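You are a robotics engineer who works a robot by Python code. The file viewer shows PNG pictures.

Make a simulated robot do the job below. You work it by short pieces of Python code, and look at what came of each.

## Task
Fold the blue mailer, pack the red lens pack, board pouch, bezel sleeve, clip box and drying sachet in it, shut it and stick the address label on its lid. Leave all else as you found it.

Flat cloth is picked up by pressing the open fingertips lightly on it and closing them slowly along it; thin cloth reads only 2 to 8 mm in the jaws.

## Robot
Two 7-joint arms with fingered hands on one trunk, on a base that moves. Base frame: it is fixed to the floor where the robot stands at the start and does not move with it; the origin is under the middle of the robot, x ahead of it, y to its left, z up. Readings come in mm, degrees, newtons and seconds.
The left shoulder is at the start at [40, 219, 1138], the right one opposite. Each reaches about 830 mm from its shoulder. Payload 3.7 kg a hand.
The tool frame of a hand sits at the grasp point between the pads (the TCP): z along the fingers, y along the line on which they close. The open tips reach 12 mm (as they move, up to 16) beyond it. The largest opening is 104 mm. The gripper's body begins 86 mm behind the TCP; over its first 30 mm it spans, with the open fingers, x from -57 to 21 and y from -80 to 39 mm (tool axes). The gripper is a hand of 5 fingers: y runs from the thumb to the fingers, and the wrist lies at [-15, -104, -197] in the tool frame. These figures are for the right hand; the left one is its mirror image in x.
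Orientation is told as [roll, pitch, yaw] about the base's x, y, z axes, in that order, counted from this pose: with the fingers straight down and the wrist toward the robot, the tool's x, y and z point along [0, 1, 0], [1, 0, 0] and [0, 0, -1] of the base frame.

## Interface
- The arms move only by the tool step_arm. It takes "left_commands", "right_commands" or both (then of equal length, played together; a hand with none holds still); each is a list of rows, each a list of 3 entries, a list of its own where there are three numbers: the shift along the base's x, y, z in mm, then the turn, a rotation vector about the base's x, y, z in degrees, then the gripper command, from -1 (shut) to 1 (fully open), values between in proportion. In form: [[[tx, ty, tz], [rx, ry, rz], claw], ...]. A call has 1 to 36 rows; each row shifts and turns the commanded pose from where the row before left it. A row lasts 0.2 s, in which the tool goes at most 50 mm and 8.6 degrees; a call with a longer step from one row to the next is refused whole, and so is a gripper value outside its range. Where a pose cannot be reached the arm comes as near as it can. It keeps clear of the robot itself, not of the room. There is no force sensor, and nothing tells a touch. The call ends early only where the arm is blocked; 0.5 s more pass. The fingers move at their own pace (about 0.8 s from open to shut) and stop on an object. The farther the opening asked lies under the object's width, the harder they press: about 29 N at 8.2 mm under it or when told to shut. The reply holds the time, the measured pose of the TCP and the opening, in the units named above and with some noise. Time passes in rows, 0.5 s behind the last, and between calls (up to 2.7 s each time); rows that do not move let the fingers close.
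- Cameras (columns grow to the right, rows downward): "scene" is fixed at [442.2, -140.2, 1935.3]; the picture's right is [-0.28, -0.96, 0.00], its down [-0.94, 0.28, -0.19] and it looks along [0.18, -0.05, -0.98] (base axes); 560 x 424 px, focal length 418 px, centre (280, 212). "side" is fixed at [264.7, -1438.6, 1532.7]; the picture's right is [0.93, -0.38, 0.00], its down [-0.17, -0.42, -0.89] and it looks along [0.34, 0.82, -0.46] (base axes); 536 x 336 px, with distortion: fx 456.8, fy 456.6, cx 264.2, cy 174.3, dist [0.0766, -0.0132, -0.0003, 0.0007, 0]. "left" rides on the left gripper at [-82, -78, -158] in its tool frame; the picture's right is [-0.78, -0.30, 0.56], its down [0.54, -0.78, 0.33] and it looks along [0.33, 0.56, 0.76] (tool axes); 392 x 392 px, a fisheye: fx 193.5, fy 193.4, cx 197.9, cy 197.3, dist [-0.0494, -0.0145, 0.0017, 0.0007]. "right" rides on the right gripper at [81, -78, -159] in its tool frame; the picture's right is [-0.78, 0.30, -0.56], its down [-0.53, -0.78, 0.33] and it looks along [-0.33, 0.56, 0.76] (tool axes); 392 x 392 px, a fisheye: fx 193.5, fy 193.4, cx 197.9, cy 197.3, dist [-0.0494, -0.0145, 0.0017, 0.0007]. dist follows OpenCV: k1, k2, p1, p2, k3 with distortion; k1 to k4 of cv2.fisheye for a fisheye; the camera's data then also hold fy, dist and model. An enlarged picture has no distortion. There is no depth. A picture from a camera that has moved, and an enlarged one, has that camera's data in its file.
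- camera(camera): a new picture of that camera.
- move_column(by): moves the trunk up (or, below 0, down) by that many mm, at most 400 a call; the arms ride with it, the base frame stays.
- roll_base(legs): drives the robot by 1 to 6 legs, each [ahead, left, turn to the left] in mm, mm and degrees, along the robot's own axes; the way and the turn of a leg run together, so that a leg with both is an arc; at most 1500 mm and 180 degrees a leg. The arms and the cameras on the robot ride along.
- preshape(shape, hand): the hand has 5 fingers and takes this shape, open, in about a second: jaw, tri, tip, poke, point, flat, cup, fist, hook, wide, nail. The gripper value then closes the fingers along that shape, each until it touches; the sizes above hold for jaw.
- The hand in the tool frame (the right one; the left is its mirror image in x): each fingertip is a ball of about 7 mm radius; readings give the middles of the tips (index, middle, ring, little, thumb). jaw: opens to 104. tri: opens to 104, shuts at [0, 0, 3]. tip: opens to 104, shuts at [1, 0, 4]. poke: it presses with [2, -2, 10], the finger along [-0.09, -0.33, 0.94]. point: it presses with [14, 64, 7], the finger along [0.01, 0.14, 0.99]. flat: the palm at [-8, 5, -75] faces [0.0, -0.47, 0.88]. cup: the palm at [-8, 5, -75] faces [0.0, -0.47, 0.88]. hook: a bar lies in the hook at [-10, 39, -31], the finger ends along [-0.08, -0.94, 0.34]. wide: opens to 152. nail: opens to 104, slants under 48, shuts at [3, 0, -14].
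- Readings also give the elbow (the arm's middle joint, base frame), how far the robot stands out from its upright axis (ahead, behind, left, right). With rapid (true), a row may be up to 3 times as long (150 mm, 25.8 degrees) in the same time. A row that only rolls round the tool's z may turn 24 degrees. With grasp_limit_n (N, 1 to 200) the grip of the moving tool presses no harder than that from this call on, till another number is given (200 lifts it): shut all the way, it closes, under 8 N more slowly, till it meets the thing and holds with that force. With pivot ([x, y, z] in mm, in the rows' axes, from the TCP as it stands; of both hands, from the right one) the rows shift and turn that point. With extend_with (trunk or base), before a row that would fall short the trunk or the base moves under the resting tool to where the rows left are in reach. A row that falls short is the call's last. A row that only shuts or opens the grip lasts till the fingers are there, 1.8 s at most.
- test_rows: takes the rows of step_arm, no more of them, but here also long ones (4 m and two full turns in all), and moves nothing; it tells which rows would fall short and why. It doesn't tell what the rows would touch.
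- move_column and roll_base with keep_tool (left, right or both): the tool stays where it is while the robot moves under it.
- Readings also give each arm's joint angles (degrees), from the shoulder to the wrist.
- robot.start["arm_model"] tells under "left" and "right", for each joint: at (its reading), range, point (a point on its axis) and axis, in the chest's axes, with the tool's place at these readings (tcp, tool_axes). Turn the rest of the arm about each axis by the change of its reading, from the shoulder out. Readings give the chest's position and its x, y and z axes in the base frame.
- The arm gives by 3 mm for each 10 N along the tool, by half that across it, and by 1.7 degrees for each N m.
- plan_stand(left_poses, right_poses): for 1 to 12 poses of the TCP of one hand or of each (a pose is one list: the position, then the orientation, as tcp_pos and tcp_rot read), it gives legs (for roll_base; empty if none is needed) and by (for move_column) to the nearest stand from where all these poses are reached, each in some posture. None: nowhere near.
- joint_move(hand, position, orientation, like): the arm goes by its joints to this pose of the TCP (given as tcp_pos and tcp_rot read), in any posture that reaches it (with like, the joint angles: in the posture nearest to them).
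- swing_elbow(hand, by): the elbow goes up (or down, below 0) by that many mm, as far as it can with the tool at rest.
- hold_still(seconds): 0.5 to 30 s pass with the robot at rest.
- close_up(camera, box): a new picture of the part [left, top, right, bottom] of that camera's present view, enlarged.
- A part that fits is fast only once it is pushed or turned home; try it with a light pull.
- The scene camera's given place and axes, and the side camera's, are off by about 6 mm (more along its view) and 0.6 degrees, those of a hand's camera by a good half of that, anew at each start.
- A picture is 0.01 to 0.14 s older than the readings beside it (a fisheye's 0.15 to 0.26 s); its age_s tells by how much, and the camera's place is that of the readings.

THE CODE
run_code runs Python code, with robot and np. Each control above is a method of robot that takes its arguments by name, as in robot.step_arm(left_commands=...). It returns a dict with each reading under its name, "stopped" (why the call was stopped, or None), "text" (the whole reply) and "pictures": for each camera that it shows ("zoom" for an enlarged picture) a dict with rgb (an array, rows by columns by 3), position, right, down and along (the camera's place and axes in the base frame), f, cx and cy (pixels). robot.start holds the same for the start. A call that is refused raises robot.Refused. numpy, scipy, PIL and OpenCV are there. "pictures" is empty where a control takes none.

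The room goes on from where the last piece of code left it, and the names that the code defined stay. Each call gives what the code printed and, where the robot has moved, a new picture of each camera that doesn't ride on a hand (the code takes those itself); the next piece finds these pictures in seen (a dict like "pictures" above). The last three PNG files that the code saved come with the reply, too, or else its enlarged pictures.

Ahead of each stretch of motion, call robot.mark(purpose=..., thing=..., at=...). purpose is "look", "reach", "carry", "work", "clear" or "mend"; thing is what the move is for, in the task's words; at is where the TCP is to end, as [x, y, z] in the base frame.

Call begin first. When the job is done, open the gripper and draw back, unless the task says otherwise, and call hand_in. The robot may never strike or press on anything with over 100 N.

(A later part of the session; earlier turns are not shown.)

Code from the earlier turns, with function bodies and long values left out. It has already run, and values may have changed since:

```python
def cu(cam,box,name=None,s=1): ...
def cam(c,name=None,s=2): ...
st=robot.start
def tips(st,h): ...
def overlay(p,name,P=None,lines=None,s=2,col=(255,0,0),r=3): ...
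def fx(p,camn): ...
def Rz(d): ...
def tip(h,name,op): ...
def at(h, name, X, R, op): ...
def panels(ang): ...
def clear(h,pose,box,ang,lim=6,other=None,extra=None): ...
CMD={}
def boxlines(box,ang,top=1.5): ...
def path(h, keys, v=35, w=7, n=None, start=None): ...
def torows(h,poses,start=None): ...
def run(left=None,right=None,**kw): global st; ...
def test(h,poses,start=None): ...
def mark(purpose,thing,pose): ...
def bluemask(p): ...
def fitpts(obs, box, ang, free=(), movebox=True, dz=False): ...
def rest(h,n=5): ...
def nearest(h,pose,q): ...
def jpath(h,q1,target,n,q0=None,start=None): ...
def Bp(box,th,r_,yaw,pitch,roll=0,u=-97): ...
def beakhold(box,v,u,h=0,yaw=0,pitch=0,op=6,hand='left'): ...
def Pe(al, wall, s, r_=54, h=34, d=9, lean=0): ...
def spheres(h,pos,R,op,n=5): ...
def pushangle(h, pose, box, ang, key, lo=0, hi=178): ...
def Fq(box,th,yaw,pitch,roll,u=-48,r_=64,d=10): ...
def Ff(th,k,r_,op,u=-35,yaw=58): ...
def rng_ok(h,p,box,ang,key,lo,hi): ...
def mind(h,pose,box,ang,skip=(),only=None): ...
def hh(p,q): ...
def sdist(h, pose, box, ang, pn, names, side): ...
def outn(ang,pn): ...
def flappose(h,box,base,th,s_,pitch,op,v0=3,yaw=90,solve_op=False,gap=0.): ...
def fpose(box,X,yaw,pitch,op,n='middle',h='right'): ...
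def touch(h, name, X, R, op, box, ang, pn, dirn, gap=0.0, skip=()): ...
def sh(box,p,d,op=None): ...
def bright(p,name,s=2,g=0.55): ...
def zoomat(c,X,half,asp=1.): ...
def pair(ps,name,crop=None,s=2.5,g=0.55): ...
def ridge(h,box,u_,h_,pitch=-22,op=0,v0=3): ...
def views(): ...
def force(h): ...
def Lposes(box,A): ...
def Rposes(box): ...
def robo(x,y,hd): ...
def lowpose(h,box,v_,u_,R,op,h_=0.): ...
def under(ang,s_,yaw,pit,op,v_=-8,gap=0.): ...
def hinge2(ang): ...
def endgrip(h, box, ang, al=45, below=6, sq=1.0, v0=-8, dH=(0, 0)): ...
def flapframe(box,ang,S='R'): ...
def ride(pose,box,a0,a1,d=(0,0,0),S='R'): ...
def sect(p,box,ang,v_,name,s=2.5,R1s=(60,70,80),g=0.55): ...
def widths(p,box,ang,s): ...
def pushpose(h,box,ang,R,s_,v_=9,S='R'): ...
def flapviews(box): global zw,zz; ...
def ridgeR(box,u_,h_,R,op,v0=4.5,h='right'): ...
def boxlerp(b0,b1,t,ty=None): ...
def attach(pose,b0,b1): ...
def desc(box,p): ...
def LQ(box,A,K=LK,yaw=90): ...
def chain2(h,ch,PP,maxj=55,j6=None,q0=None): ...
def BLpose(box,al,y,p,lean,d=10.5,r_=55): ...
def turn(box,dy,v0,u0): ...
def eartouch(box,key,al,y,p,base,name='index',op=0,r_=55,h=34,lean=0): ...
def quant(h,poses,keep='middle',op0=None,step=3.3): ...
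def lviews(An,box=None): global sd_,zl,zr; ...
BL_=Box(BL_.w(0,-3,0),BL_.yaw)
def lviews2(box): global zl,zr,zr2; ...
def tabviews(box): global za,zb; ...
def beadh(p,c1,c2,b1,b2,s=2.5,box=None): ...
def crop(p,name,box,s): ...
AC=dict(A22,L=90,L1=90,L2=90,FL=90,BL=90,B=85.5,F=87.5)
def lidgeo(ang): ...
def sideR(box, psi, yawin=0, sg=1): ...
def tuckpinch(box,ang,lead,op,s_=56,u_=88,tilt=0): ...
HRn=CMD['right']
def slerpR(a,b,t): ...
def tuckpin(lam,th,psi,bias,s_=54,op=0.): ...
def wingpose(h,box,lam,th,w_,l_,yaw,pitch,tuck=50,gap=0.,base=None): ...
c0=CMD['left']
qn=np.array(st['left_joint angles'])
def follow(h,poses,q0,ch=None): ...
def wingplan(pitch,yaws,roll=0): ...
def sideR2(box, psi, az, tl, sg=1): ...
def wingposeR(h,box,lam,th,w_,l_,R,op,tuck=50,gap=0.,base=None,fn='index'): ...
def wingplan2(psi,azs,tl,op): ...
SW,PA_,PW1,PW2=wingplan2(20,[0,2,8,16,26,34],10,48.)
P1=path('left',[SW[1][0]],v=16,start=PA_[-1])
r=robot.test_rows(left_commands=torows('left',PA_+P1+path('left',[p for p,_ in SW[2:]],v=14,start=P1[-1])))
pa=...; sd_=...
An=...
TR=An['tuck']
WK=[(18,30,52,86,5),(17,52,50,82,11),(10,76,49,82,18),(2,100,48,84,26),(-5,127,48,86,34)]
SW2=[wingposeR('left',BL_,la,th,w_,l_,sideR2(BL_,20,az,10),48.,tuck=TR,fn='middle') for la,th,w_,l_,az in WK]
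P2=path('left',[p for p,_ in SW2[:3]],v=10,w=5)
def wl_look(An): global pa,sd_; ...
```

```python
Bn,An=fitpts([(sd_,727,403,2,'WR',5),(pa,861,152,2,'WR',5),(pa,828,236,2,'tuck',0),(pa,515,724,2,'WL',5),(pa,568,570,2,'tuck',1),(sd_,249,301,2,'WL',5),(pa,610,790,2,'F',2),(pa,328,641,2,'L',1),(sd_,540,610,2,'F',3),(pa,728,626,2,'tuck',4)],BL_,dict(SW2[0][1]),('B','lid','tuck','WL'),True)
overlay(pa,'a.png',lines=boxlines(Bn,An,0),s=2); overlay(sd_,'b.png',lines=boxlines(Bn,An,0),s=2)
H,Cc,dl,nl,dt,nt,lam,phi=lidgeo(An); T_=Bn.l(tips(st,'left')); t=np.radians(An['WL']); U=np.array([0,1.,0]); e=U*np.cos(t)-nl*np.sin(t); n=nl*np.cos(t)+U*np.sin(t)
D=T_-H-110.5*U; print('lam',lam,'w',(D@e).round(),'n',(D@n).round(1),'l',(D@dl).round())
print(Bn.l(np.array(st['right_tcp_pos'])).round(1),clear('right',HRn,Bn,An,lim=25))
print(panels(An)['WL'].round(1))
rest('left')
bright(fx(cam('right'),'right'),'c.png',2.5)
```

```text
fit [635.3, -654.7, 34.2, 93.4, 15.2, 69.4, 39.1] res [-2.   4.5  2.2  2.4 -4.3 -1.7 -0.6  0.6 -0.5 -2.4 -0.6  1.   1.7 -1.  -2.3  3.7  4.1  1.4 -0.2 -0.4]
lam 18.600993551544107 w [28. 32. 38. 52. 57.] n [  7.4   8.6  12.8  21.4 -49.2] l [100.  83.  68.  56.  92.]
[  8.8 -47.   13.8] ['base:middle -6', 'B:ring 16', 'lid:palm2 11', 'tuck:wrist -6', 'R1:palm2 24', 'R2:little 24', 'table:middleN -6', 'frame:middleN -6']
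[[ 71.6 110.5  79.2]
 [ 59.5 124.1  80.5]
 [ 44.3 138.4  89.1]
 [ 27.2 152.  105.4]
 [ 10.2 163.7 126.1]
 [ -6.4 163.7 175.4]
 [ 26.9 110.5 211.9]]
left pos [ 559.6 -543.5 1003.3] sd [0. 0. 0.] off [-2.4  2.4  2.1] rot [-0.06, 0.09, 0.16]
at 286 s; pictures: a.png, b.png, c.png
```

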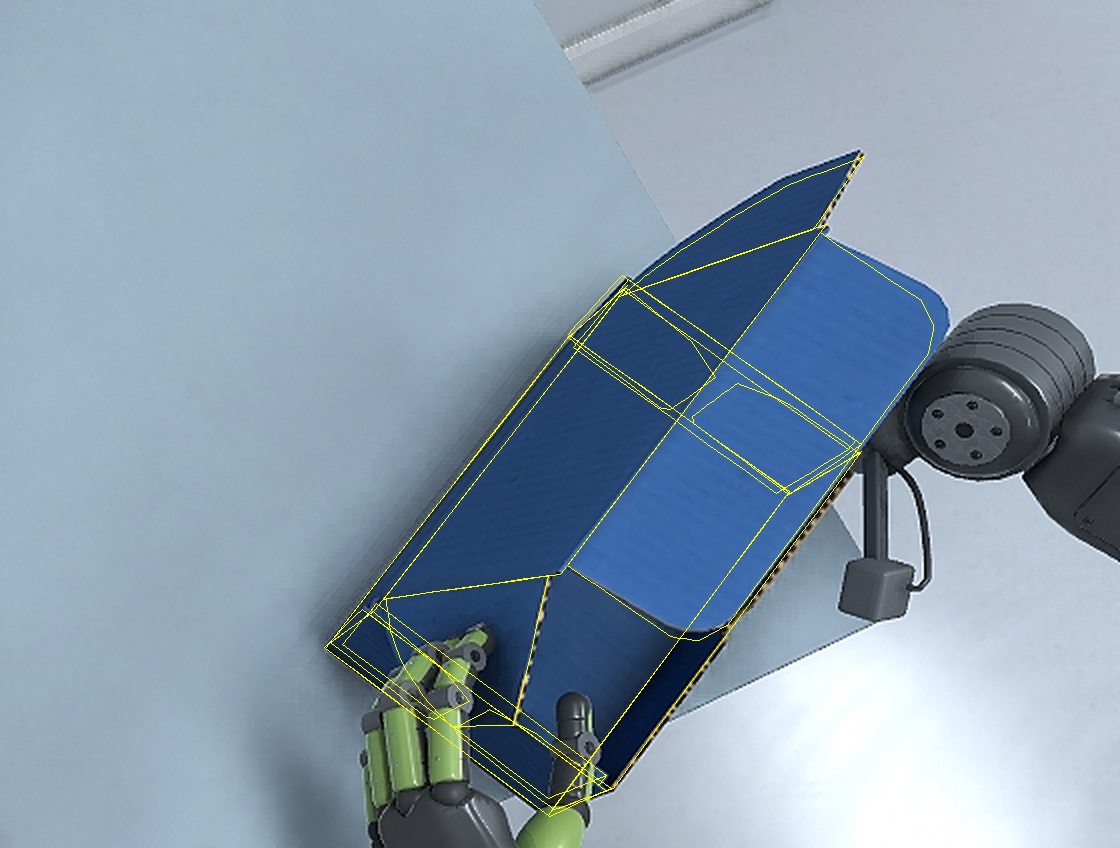

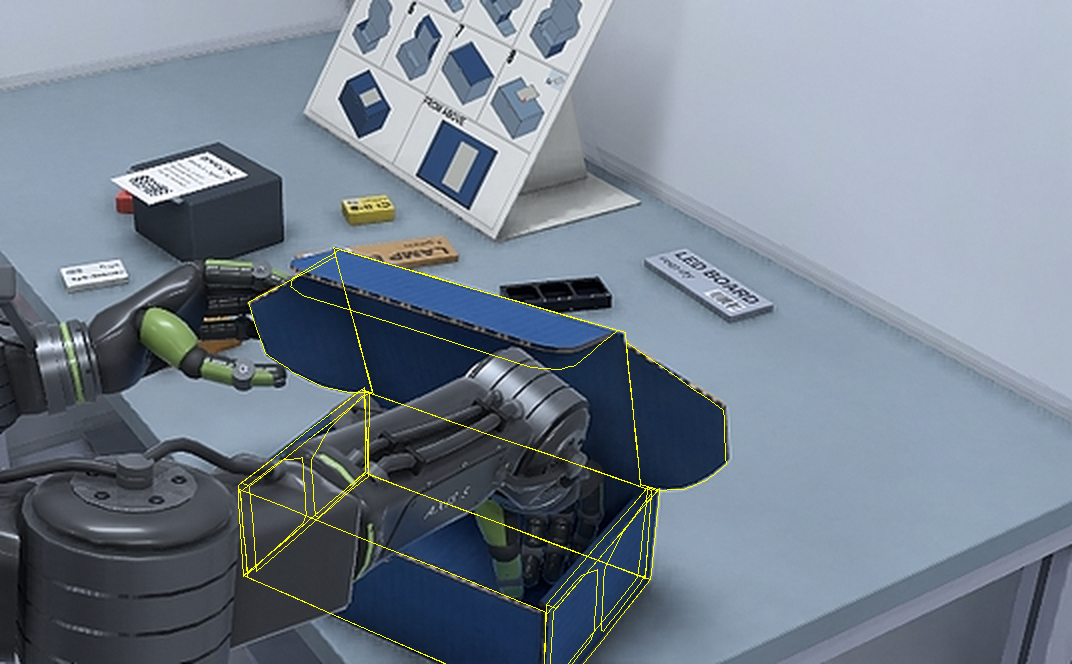

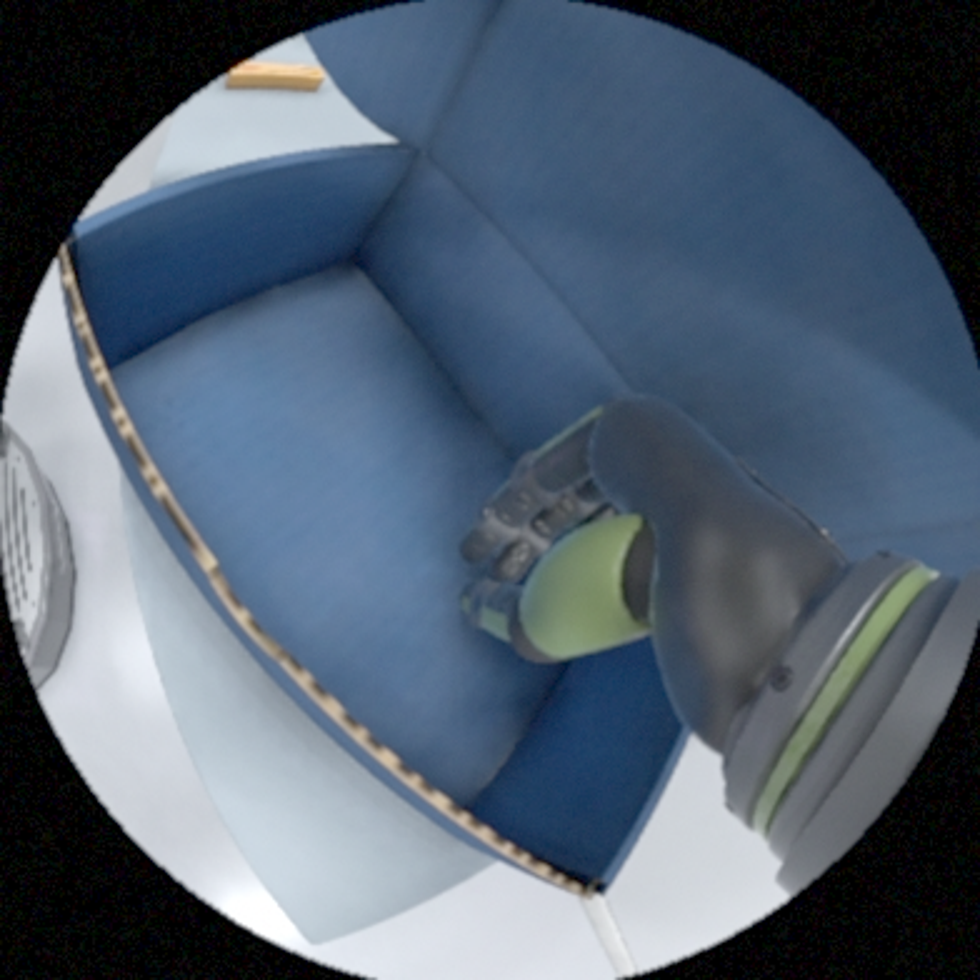

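```python
TR=55.
def wingcentre(box,lam,th,w_,l_,n_,Bang,sg=1):
    an=dict(AC,tuck=TR,B=Bang,lid=lam+90-Bang); an['WL' if sg>0 else 'WR']=th
    H,Cc,dl,nl,dt,nt,_,_=lidgeo(an); t=np.radians(th); U=np.array([0,sg,0.])
    e=U*np.cos(t)-nl*np.sin(t); n=nl*np.cos(t)+U*np.sin(t)
    return box.w(H+l_*dl+110.5*U+w_*e+n_*n),an
X0,_=wingcentre(Bn,18.6,39,28,100,7.4,93.4)
idx_cmd=CMD['left'][0]+CMD['left'][1]@tip('left','index',48.); print(Bn.l(X0).round(1),Bn.l(idx_cmd).round(1))
K=[(17,56,28,92.5,20),(12,76,27,91,27),(5,98,26,89,33)]
seq=[]
for la,th,w_,Bg,az in K:
    X,an=wingcentre(Bn,la,th,w_,100,5.0,Bg); p=at('left','index',X,sideR2(BL_,20-(18-la)*0.6,az,10),48.); seq.append((p,an))
    print(Bn.l(X).round(1),Bn.l(p[0]).round(),clear('left',p,Bn,an,lim=12,other=HRn))
P3=path('left',[p for p,_ in seq],v=6,w=4); test('left',P3)
ok=run(left=P3)
BL_old=BL_; BL_=Bn
wl_look(seq[-1][1])
```

```text
[ 29.2 136.9 167.9] [ 28.  133.5 165.9]
[ 24.8 130.3 166.6] [ -3. 127. 151.] ['WL:index -4']
[ 30.4 121.9 169.6] [  3. 115. 156.] ['WL:index -4']
[ 43.3 111.8 174.3] [ 16. 102. 163.] ['WL:index -4']
every row is in reach
left fingertips at the last pose, as now bent (base frame): [[608.0, -537.0, 1027.0], [607.0, -534.0, 1010.0], [603.0, -527.0, 996.0], [592.0, -516.0, 983.0], [579.0, -591.0, 1008.0]]
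clock 287.6 rows 7
left tcp [590.2, -562.4, 1014.4] off [-1.1 -0.6  0.9] rot off 0.3 open 47.1 q [47, -5, -71, 93, -42, -85, 145]
right tcp [670.4, -689.5, 865.3] off [ 4.6 -3.   9.4] rot off 0.5 open 4.7 q [86, 49, -98, 70, 110, -45, -32]
left joints allow a turn about the tool's z of: [230.0, -30.0]
[-7. -2.  5.] [[ 40.8 110.6 174.3]
 [ 44.7 115.7 158.7]
 [ 44.8 125.  145.3]
 [ 40.7 138.8 131. ]
 [-10.6  83.9 155.8]]
at 288 s; pictures: scene, side, a.png, b.png
```

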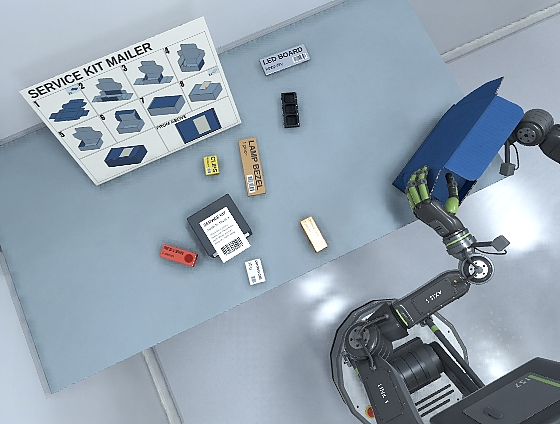

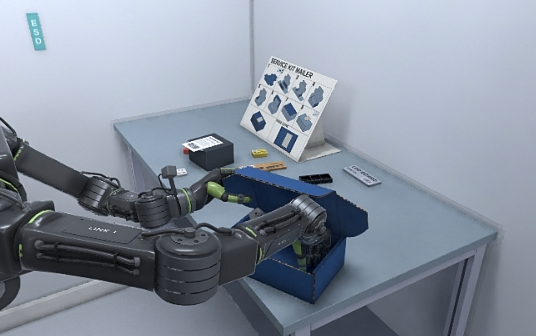

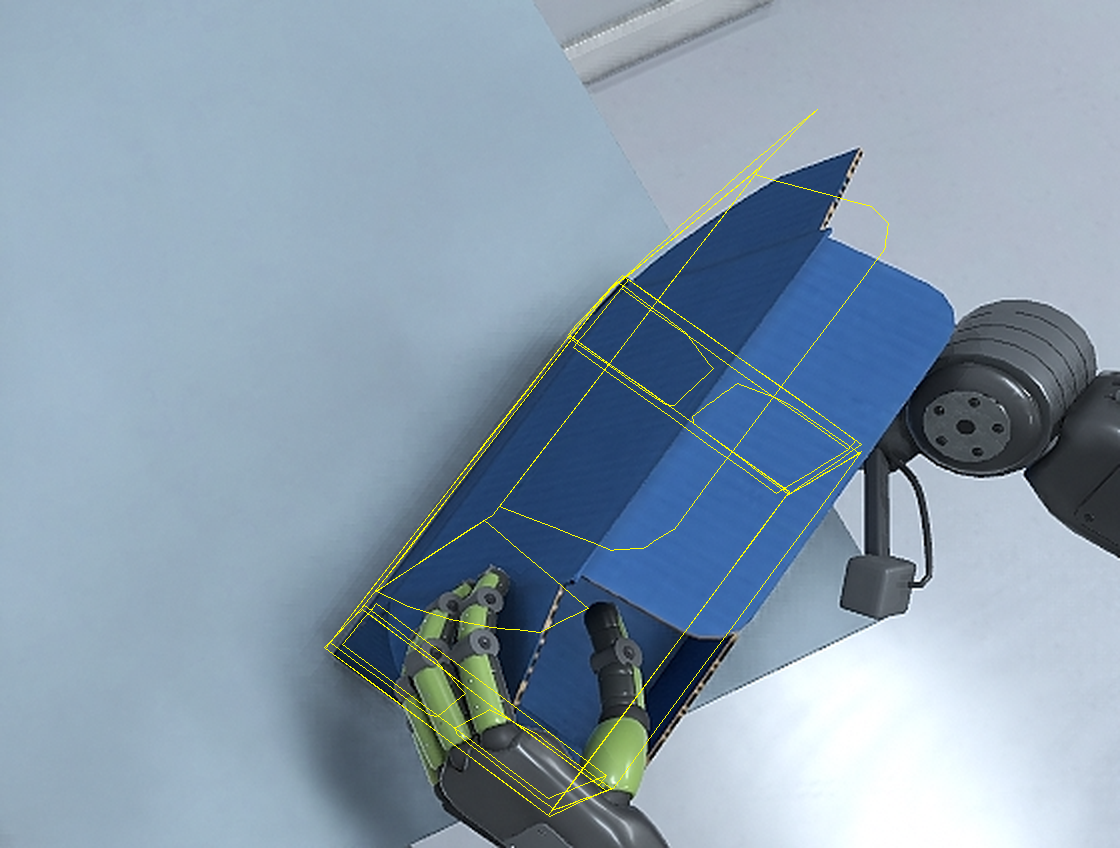

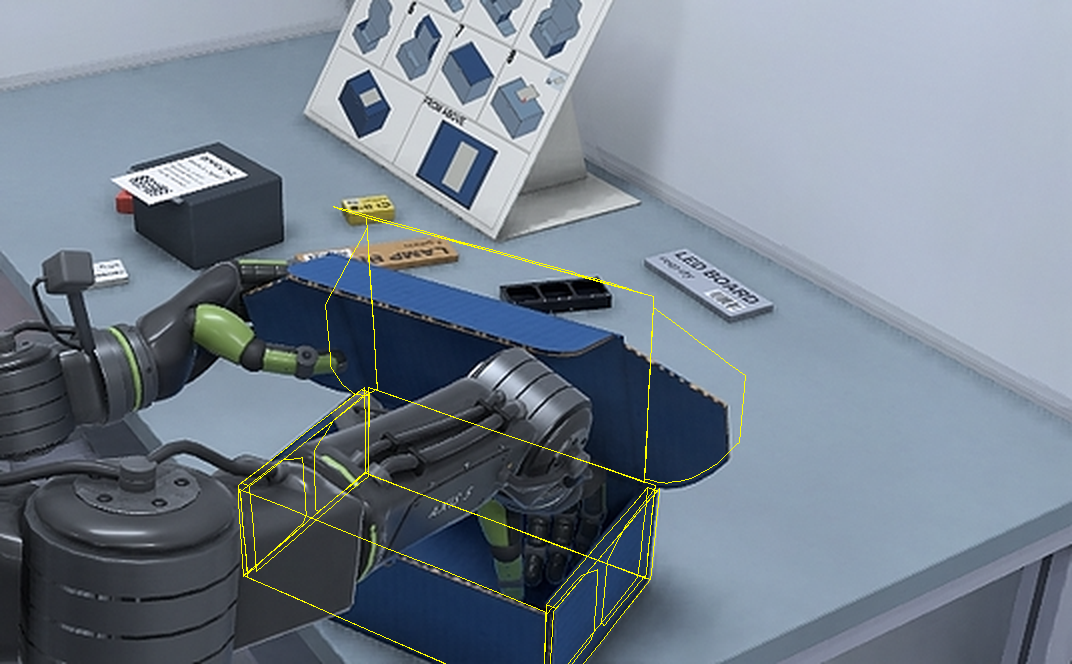

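```python
Bn2,An2=fitpts([(sd_,729,403,2,'WR',5),(pa,859,150,2,'WR',5),(pa,831,237,2,'tuck',0),(pa,581,577,2,'tuck',1),(pa,563,586,2,'WL',6),(sd_,244,293,2,'WL',5),(pa,336,645,2,'L',1),(sd_,549,612,2,'F',3),(sd_,341,253,2,'lid',2)],Bn,dict(An,B=92,tuck=55,WL=25),('lid','WL'),True)
print(panels({})['F'].round(),panels({})['lid'].round())
BL_=Bn2
def wingpinch(h,box,lam,th,w_,l_,az,op,Bang=None,tl=6,bias=0.,psi=None):
    sg=1 if h=='left' else -1
    X,an=wingcentre(box,lam,th,w_,l_,0.,Bang if Bang else min(92,max(85.5,89+lam*0.3)),sg)
    R=sideR2(box,(lam if psi is None else psi),az,tl,sg)
    return (X-R@np.array([0,0,3.])-bias*(box.w(0,sg,0)-box.w(0,0,0)),R,op),an
Wp,anp=wingpinch('left',BL_,0,6,54,92,10,42.,psi=8)
c0=CMD['left']
m1=at('left','index',BL_.w(76,135,175),slerpR(c0[1],Wp[1],0.5),48.)
P_=path('left',[m1,Wp],v=16,w=6)
for p in P_: print(BL_.l(p[0]).round(),BL_.l(p[0]+p[1]@tip('left','index',p[2])).round(),clear('left',p,BL_,anp,lim=5,other=HRn))
test('left',P_)
```

```text
fit [634.0, -658.1, 36.2, 17.7, 24.8] res [-1.2  4.3  0.7  1.2 -5.4 -2.5  0.2 -1.7 -0.  -0.9  0.1  0.  -1.3  6.3  3.3  1.2 -8.5  0.4]
[[ -77. -118.   -2.]
 [ -77.  118.   -2.]
 [-155.  118.   -2.]
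 [-155. -118.   -2.]] [[ 156. -110.   -2.]
 [ 156.  110.   -2.]
 [ 306.  110.   -2.]
 [ 306. -110.   -2.]]
[ 32. 113. 163.] [ 60. 120. 174.] ['WL:middle -1']
[ 41. 123. 164.] [ 70. 129. 175.] ['WL:middle -10']
[ 49. 133. 165.] [ 79. 138. 175.] ['WL:index -9']
[ 57. 144. 166.] [ 86. 148. 176.] ['WL:index -7']
[ 65. 156. 167.] [ 93. 157. 177.] ['WL:index 5']
[ 72. 167. 169.] [ 99. 168. 179.] []
every row is in reach
left fingertips at the last pose, as now bent (base frame): [[615.0, -464.0, 1031.0], [617.0, -460.0, 1015.0], [615.0, -454.0, 999.0], [608.0, -441.0, 985.0], [573.0, -506.0, 1017.0]]
at 288 s; pictures: scene, side
```

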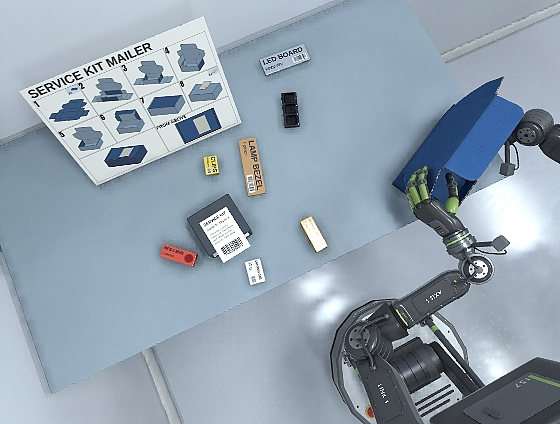

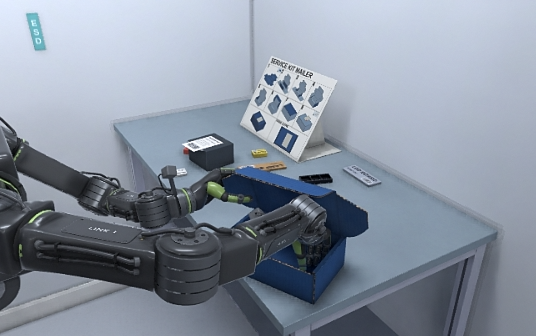

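```python
mark('mend','blue mailer (left lid wing)',Wp)
HRn=(HRn[0]+[0,0,-3.],HRn[1],HRn[2])
ok=run(left=P_,right=path('right',[HRn],n=len(P_)))
print(force('right').round())
wl_look(anp)
```

```text
clock 290.0 rows 6
left tcp [590.8, -479.2, 1023.2] off [-2.9  1.3  3. ] rot off 0.2 open 42.1 q [48, 20, -67, 108, -27, -60, 151]
right tcp [670.3, -688.2, 864.7] off [ 4.5 -1.7 11.8] rot off 0.5 open 5.7 q [86, 49, -98, 70, 110, -45, -32]
left joints allow a turn about the tool's z of: [330.0, -120.0]
right joints allow a turn about the tool's z of: [160.0, -50.0]
[ 30. -11.  39.]
[-8.  8. 19.] [[ 97.6 170.6 182. ]
 [ 99.8 172.1 165.2]
 [101.3 178.2 150. ]
 [103.9 192.4 134.9]
 [ 43.  162.6 168.2]]
at 290 s; pictures: scene, side, a.png, b.png
```

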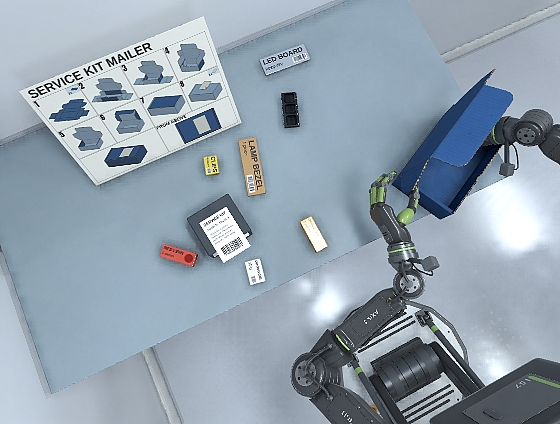

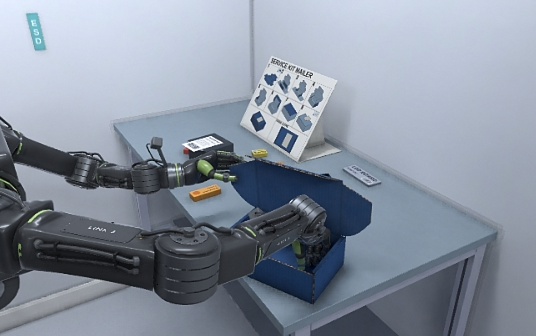

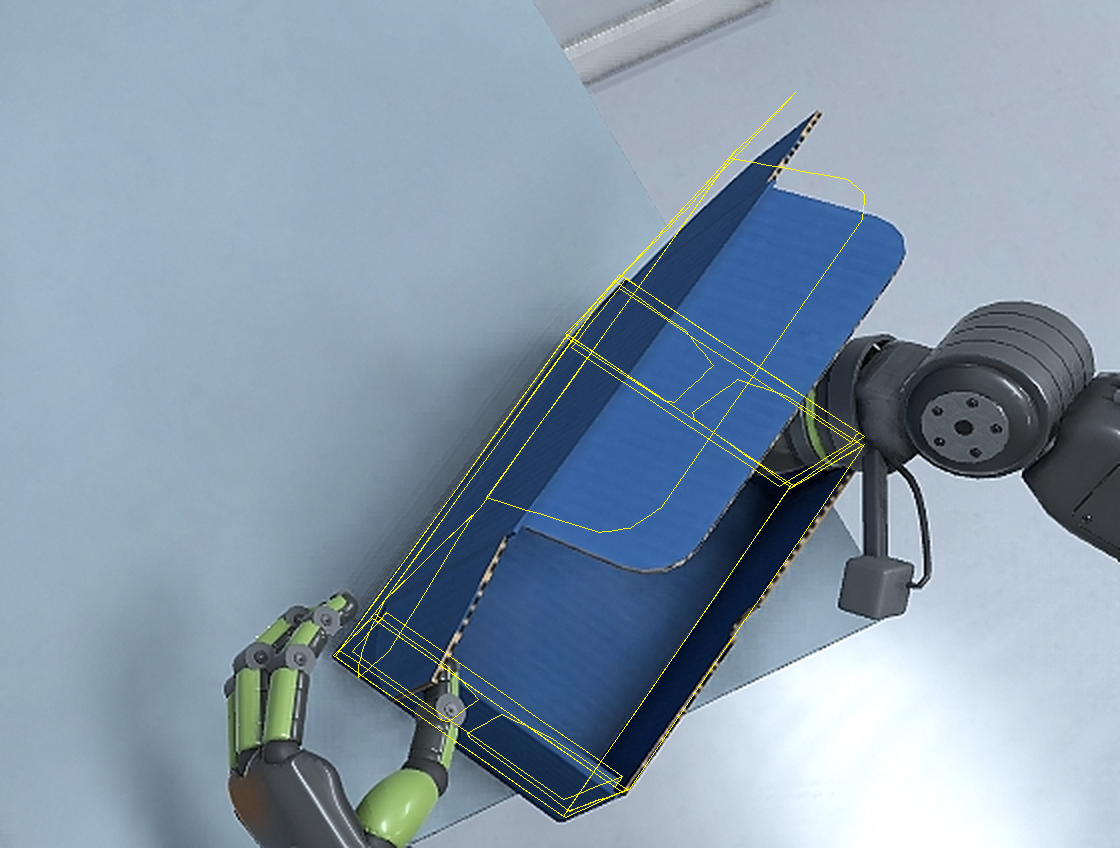

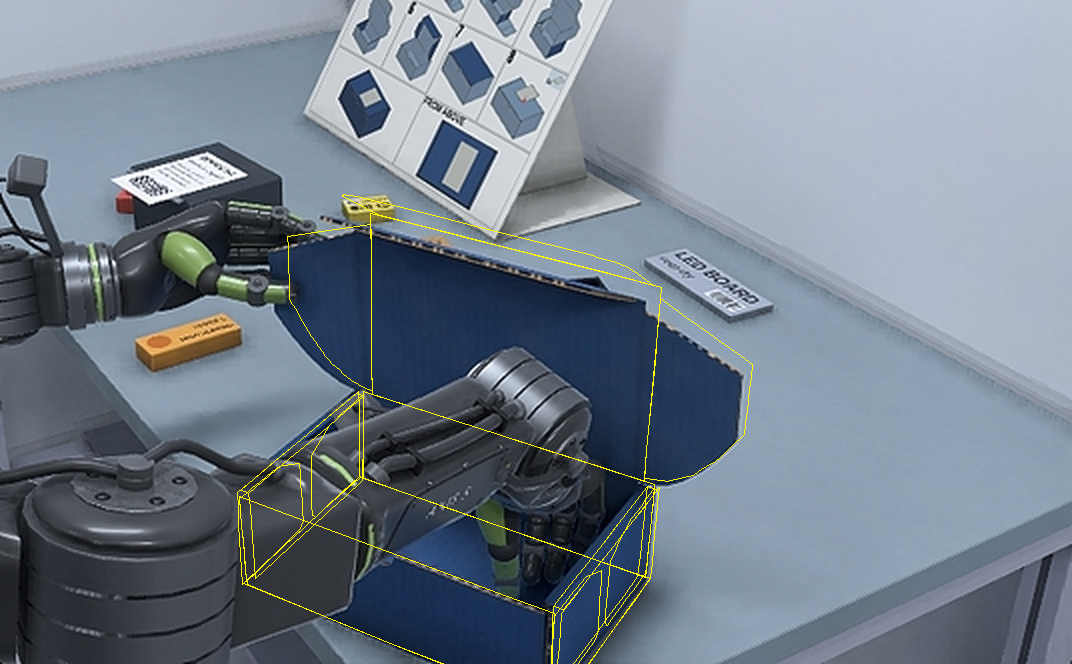

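```python
Bn2,An2=fitpts([(sd_,742,374,2,'WR',5),(pa,818,113,2,'WR',5),(pa,775,188,2,'tuck',0),(pa,526,529,2,'tuck',1),(pa,505,539,2,'WL',6),(pa,436,683,2,'WL',5),(sd_,270,251,2,'WL',5),(pa,336,654,2,'L',1),(pa,626,792,2,'F',2),(sd_,549,614,2,'F',3)],BL_,dict(AC,B=90,lid=7,tuck=55,WL=15,F=87),('B','lid','WL','WR'),True)
BL_=Bn2; AC['WR']=An2['WR']
lam0=An2['B']-90+An2['lid']; th0=An2['WL']; print(lam0,th0)
G0,an0=wingpinch('left',BL_,lam0,th0,54,90,th0+4,0.,Bang=min(91,An2['B']),psi=10)
PK=[(12,32,28,2),(13,50,40,3),(13,70,48,3)]
SP=[wingpinch('left',BL_,la,th,54,90,az,0.,bias=bi,psi=14) for la,th,az,bi in PK]
print(BL_.l(CMD['left'][0]).round(),BL_.l(G0[0]).round())
for p,an in SP: print(BL_.l(p[0]).round(),clear('left',p,BL_,an,lim=10,other=HRn))
Pg=path('left',[(G0[0],G0[1],14.)],v=10)+[G0]
P_=path('left',[p for p,_ in SP],v=8,w=5,start=G0)
test('left',Pg+P_)
```

```text
fit [632.9, -657.2, 35.4, 94.1, 1.7, 13.1, 2.0] res [ 1.8  1.3  0.8 -1.6 -1.4  0.5 -0.6 -1.1  2.4  0.8 -0.8 -0.1 -1.   1.3 -2.5  0.6  0.   0.2 -0.2  0.6]
5.816529039273252 13.104693740585422
[ 70. 167. 169.] [ 53. 166. 166.]
[ 26. 157. 159.] ['WL:index -3']
[ 12. 144. 156.] ['WL:index -5']
[  2. 128. 154.] ['WL:index -7']
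every row is in reach
left fingertips at the last pose, as now bent (base frame): [[567.0, -527.0, 1018.0], [566.0, -523.0, 1001.0], [561.0, -518.0, 986.0], [548.0, -510.0, 973.0], [559.0, -580.0, 998.0]]
at 290 s; pictures: scene, side
```

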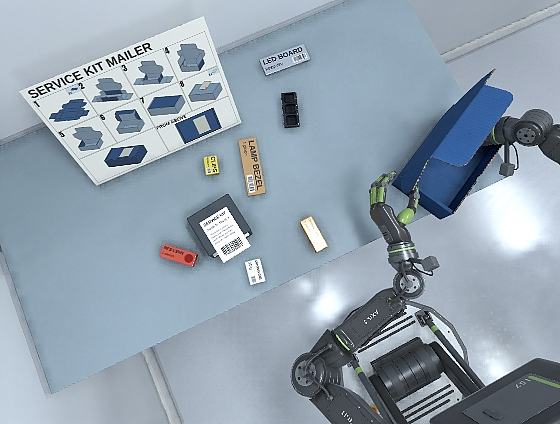

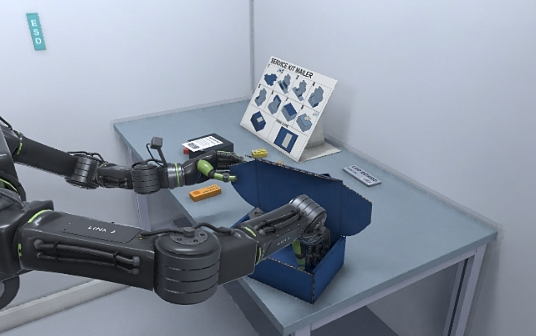

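```python
mark('work','blue mailer (left lid wing)',P_[-1])
ok=run(left=Pg,grasp_limit_n=18)
print(BL_.l(tips(st,'left')).round(1))
ok=run(left=P_)
print(force('right').round())
wl_look(SP[-1][1])
```

```text
clock 291.9 rows 3
left tcp [579.8, -491.3, 1018.3] off [-0.4 -0.3  1.8] rot off 0.3 open 0.0 q [45, 15, -68, 108, -34, -69, 150]
right tcp [669.2, -687.9, 864.9] off [ 3.4 -1.4 12. ] rot off 0.5 open 6.6 q [86, 49, -98, 70, 110, -45, -32]
left joints allow a turn about the tool's z of: [350.0, -100.0]
[[ 57.  163.  173.7]
 [ 58.9 166.3 156.7]
 [ 58.5 169.7 140.5]
 [ 57.2 184.3 126.9]
 [ 46.2 160.1 165.6]]
clock 294.2 rows 9
left tcp [560.3, -548.3, 1005.1] off [-0.3  3.3  0.7] rot off 0.8 open 0.0 q [48, -14, -79, 81, -52, -106, 152]
right tcp [669.2, -687.6, 865.2] off [ 3.4 -1.1 12.3] rot off 0.5 open 6.6 q [86, 49, -98, 70, 110, -45, -32]
left joints allow a turn about the tool's z of: [210.0, -10.0]
[23. -7. 41.]
[13. 18.  4.] [[ 10.8 130.1 163.6]
 [  8.4 133.1 143.8]
 [  5.5 137.8 128. ]
 [ -0.3 150.7 114.4]
 [  0.3 122.4 154.8]]
at 294 s; pictures: scene, side, a.png, b.png
```

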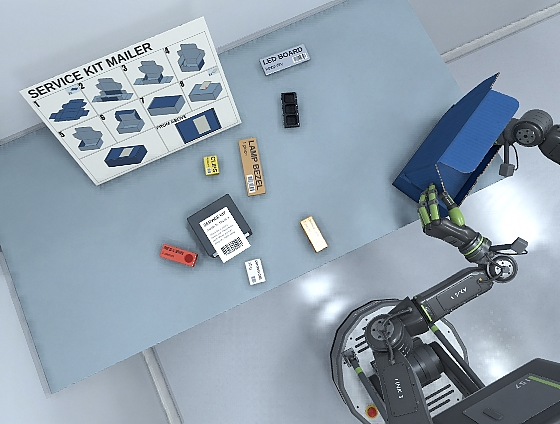

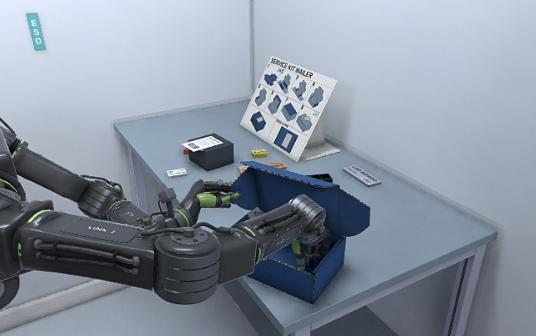

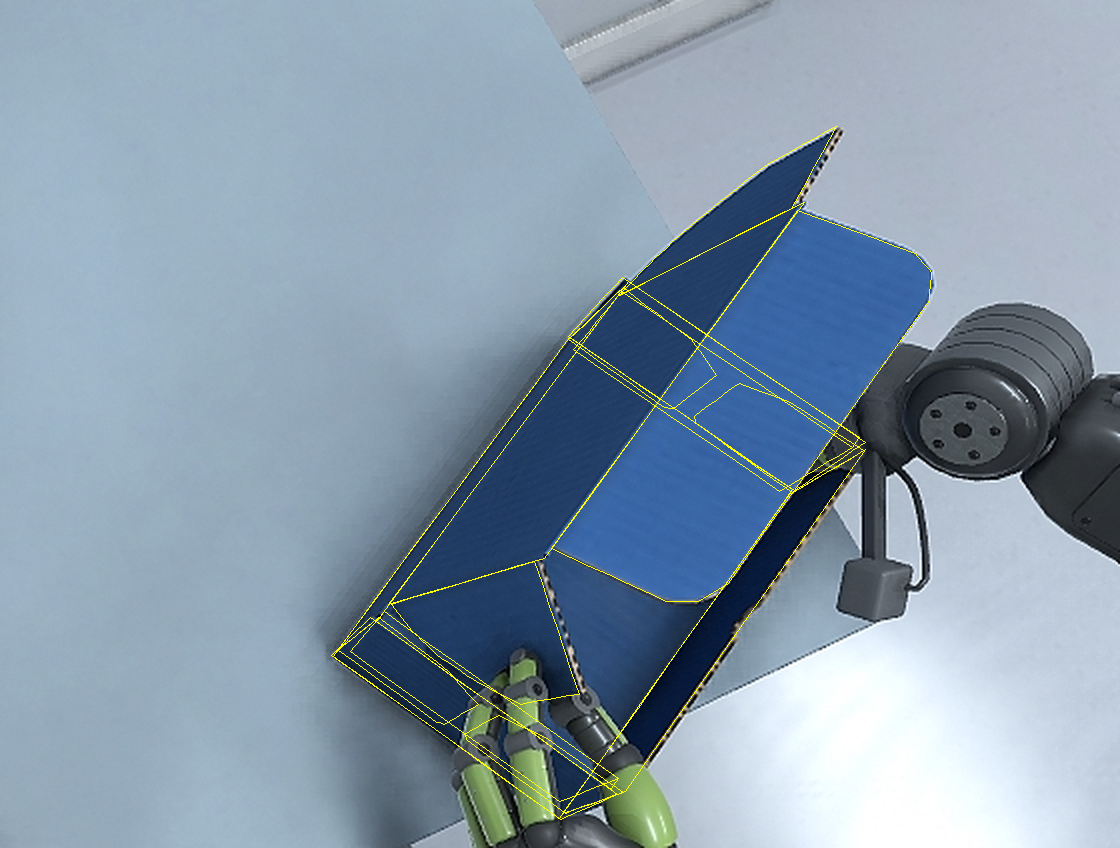

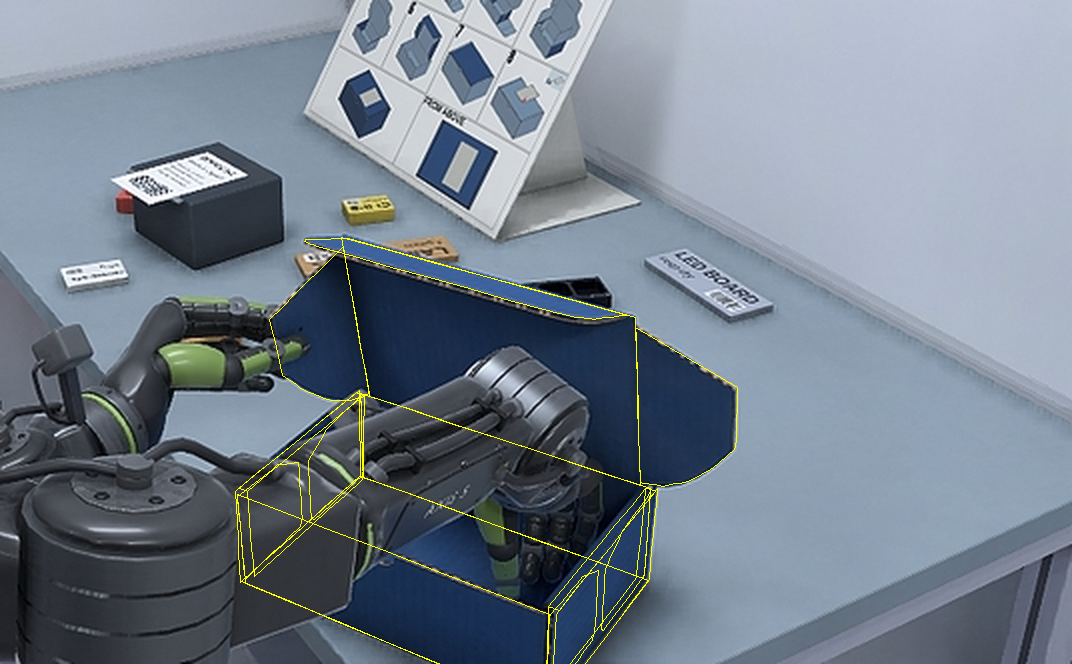

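```python
K=[(10,78,55,92,46,22.),(1,95,53,89,42,32.),(-9,110,51,86,39,32.),(-19,126,49,85.5,36,32.)]
seq=[]
for la,th,w_,Bg,az,op in K:
    X,an=wingcentre(BL_,la,th,w_,95,7.0,Bg); p=at('left','index',X,sideR2(BL_,max(la,0)+4,az,6),op); seq.append((p,an))
    print(BL_.l(X).round(1),BL_.l(p[0]).round(),clear('left',p,BL_,an,lim=12,other=HRn))
P3=quant('left',path('left',[p for p,_ in seq],v=11,w=5),keep='index')
r=robot.test_rows(left_commands=torows('left',P3)); print(r['text'][:160])
if r['text'].startswith('every'):
    ok=run(left=P3,grasp_limit_n=200)
    print(force('right').round())
    wl_look(seq[-1][1])
```

```text
[  6.2 128.8 161.4] [ -8. 120. 152.] ['WL:index -2']
[ 23.3 112.9 171. ] [  4. 101. 163.] ['WL:index -2']
[ 47.6  99.6 178.5] [ 28.  89. 171.] ['WL:middleN -2']
[ 72.7  87.4 180.8] [ 52.  78. 174.] ['WL:middle -4']
every row is in reach
left fingertips at the last pose, as now bent (base frame): [[637.0, -561.0, 1035.0], [632.0, -561.0, 1015.0], [626.0, -562.0, 999.0], [61
clock 296.5 rows 9
left tcp [629.4, -563.2, 1025.7] off [-1.   0.1  1.1] rot off 0.2 open 31.9 q [62, -10, -81, 79, -28, -93, 166]
right tcp [669.9, -688.7, 864.8] off [ 4.1 -2.2 11.9] rot off 0.5 open 6.2 q [86, 49, -98, 70, 110, -45, -32]
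left joints allow a turn about the tool's z of: [230.0, -30.0]
[ 27. -15.  40.]
[-3.  1.  7.] [[ 72.7  87.8 182. ]
 [ 72.5  90.6 165.5]
 [ 70.4  95.8 148.5]
 [ 65.4 108.8 135.2]
 [ 34.3  61.6 172.7]]
at 296 s; pictures: scene, side, a.png, b.png
```

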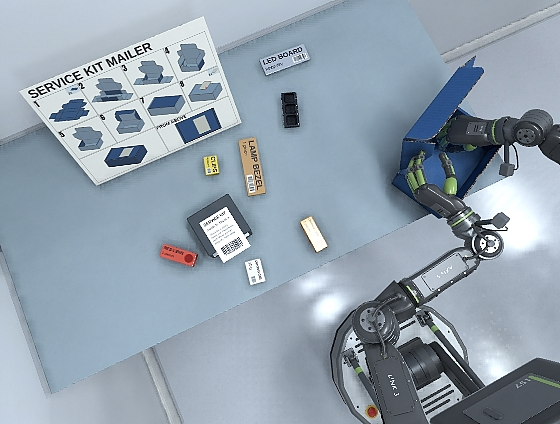

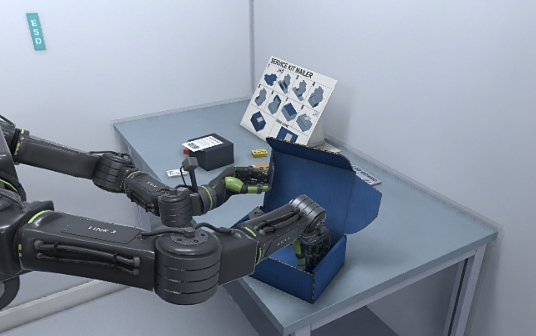

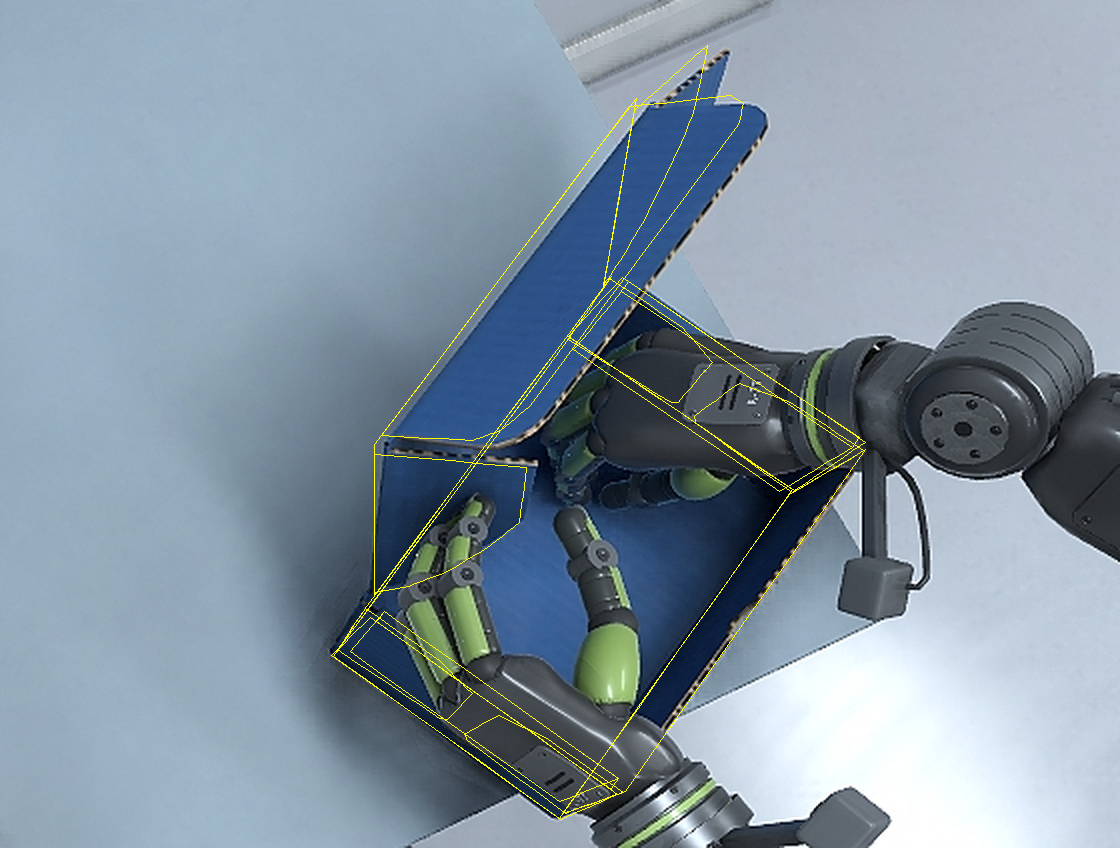

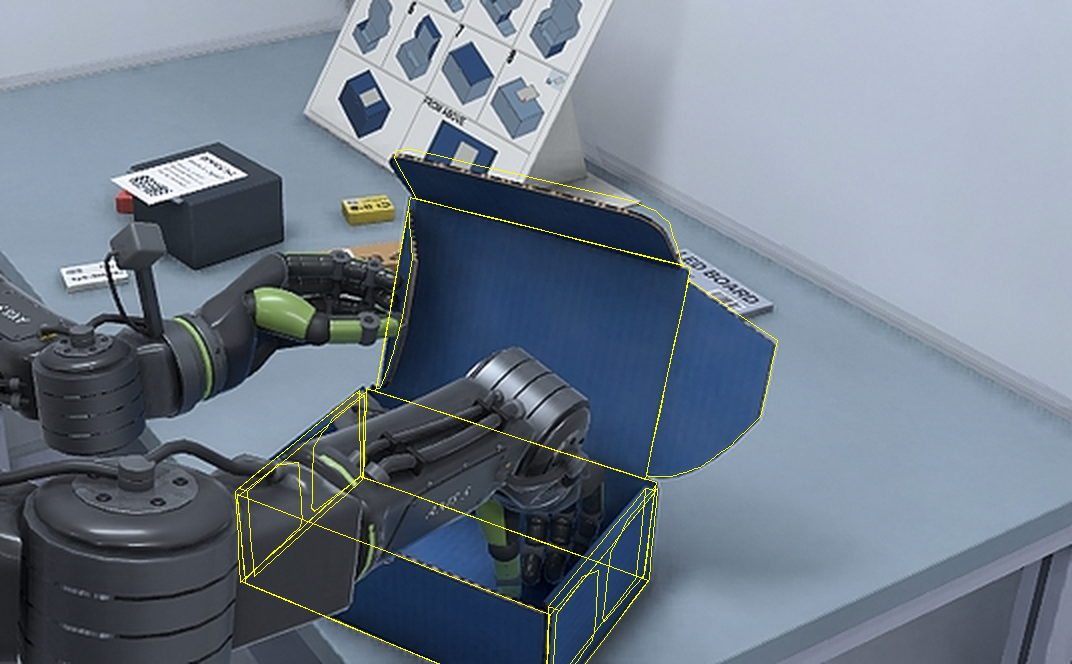

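```python
b_,Aq=fitpts([(pa,729,51,2,'WR',5),(pa,384,450,2,'WL',6),(pa,537,462,2,'WL',5),(sd_,776,342,2,'WR',5),(sd_,412,200,2,'lid',1),(pa,333,652,2,'L',1)],BL_,seq[-1][1],('lid','WL'),True)
K=[(-11,105,50,86,33,32.),(-6,72,52,86,26,32.)]
seq2=[]
for la,th,w_,Bg,az,op in K:
    X,an=wingcentre(BL_,la,th,w_,95,8.0,Bg); p=at('left','index',X,sideR2(BL_,10,az,8),op); seq2.append((p,an))
P3=path('left',[p for p,_ in seq2],v=16,w=5)
mark('clear','blue mailer (left lid wing)',P3[-1])
ok=run(left=P3)
An=dict(seq2[-1][1],WL=90); wl_look(An)
```

```text
fit [631.7, -658.2, 33.9, -12.7, 129.4] res [ -0.1  -0.2   0.6   0.6  -1.1   0.1   1.    3.4 -25.  146.   -0.8  -1. ]
clock 297.7 rows 4
left tcp [577.0, -538.5, 1019.8] off [-1.1 -0.3  2. ] rot off 0.1 open 32.7 q [58, 4, -83, 100, -31, -91, 158]
right tcp [670.8, -688.2, 864.4] off [ 5.  -1.7 11.5] rot off 0.7 open 6.9 q [86, 49, -98, 70, 110, -44, -32]
left joints allow a turn about the tool's z of: [230.0, -70.0]
[-5. -1. 13.] [[ 44.9 133.9 178.2]
 [ 46.5 138.  162.1]
 [ 46.7 144.7 145.4]
 [ 45.  159.3 133.1]
 [  3.6 115.6 164.2]]
at 298 s; pictures: scene, side, a.png, b.png
```

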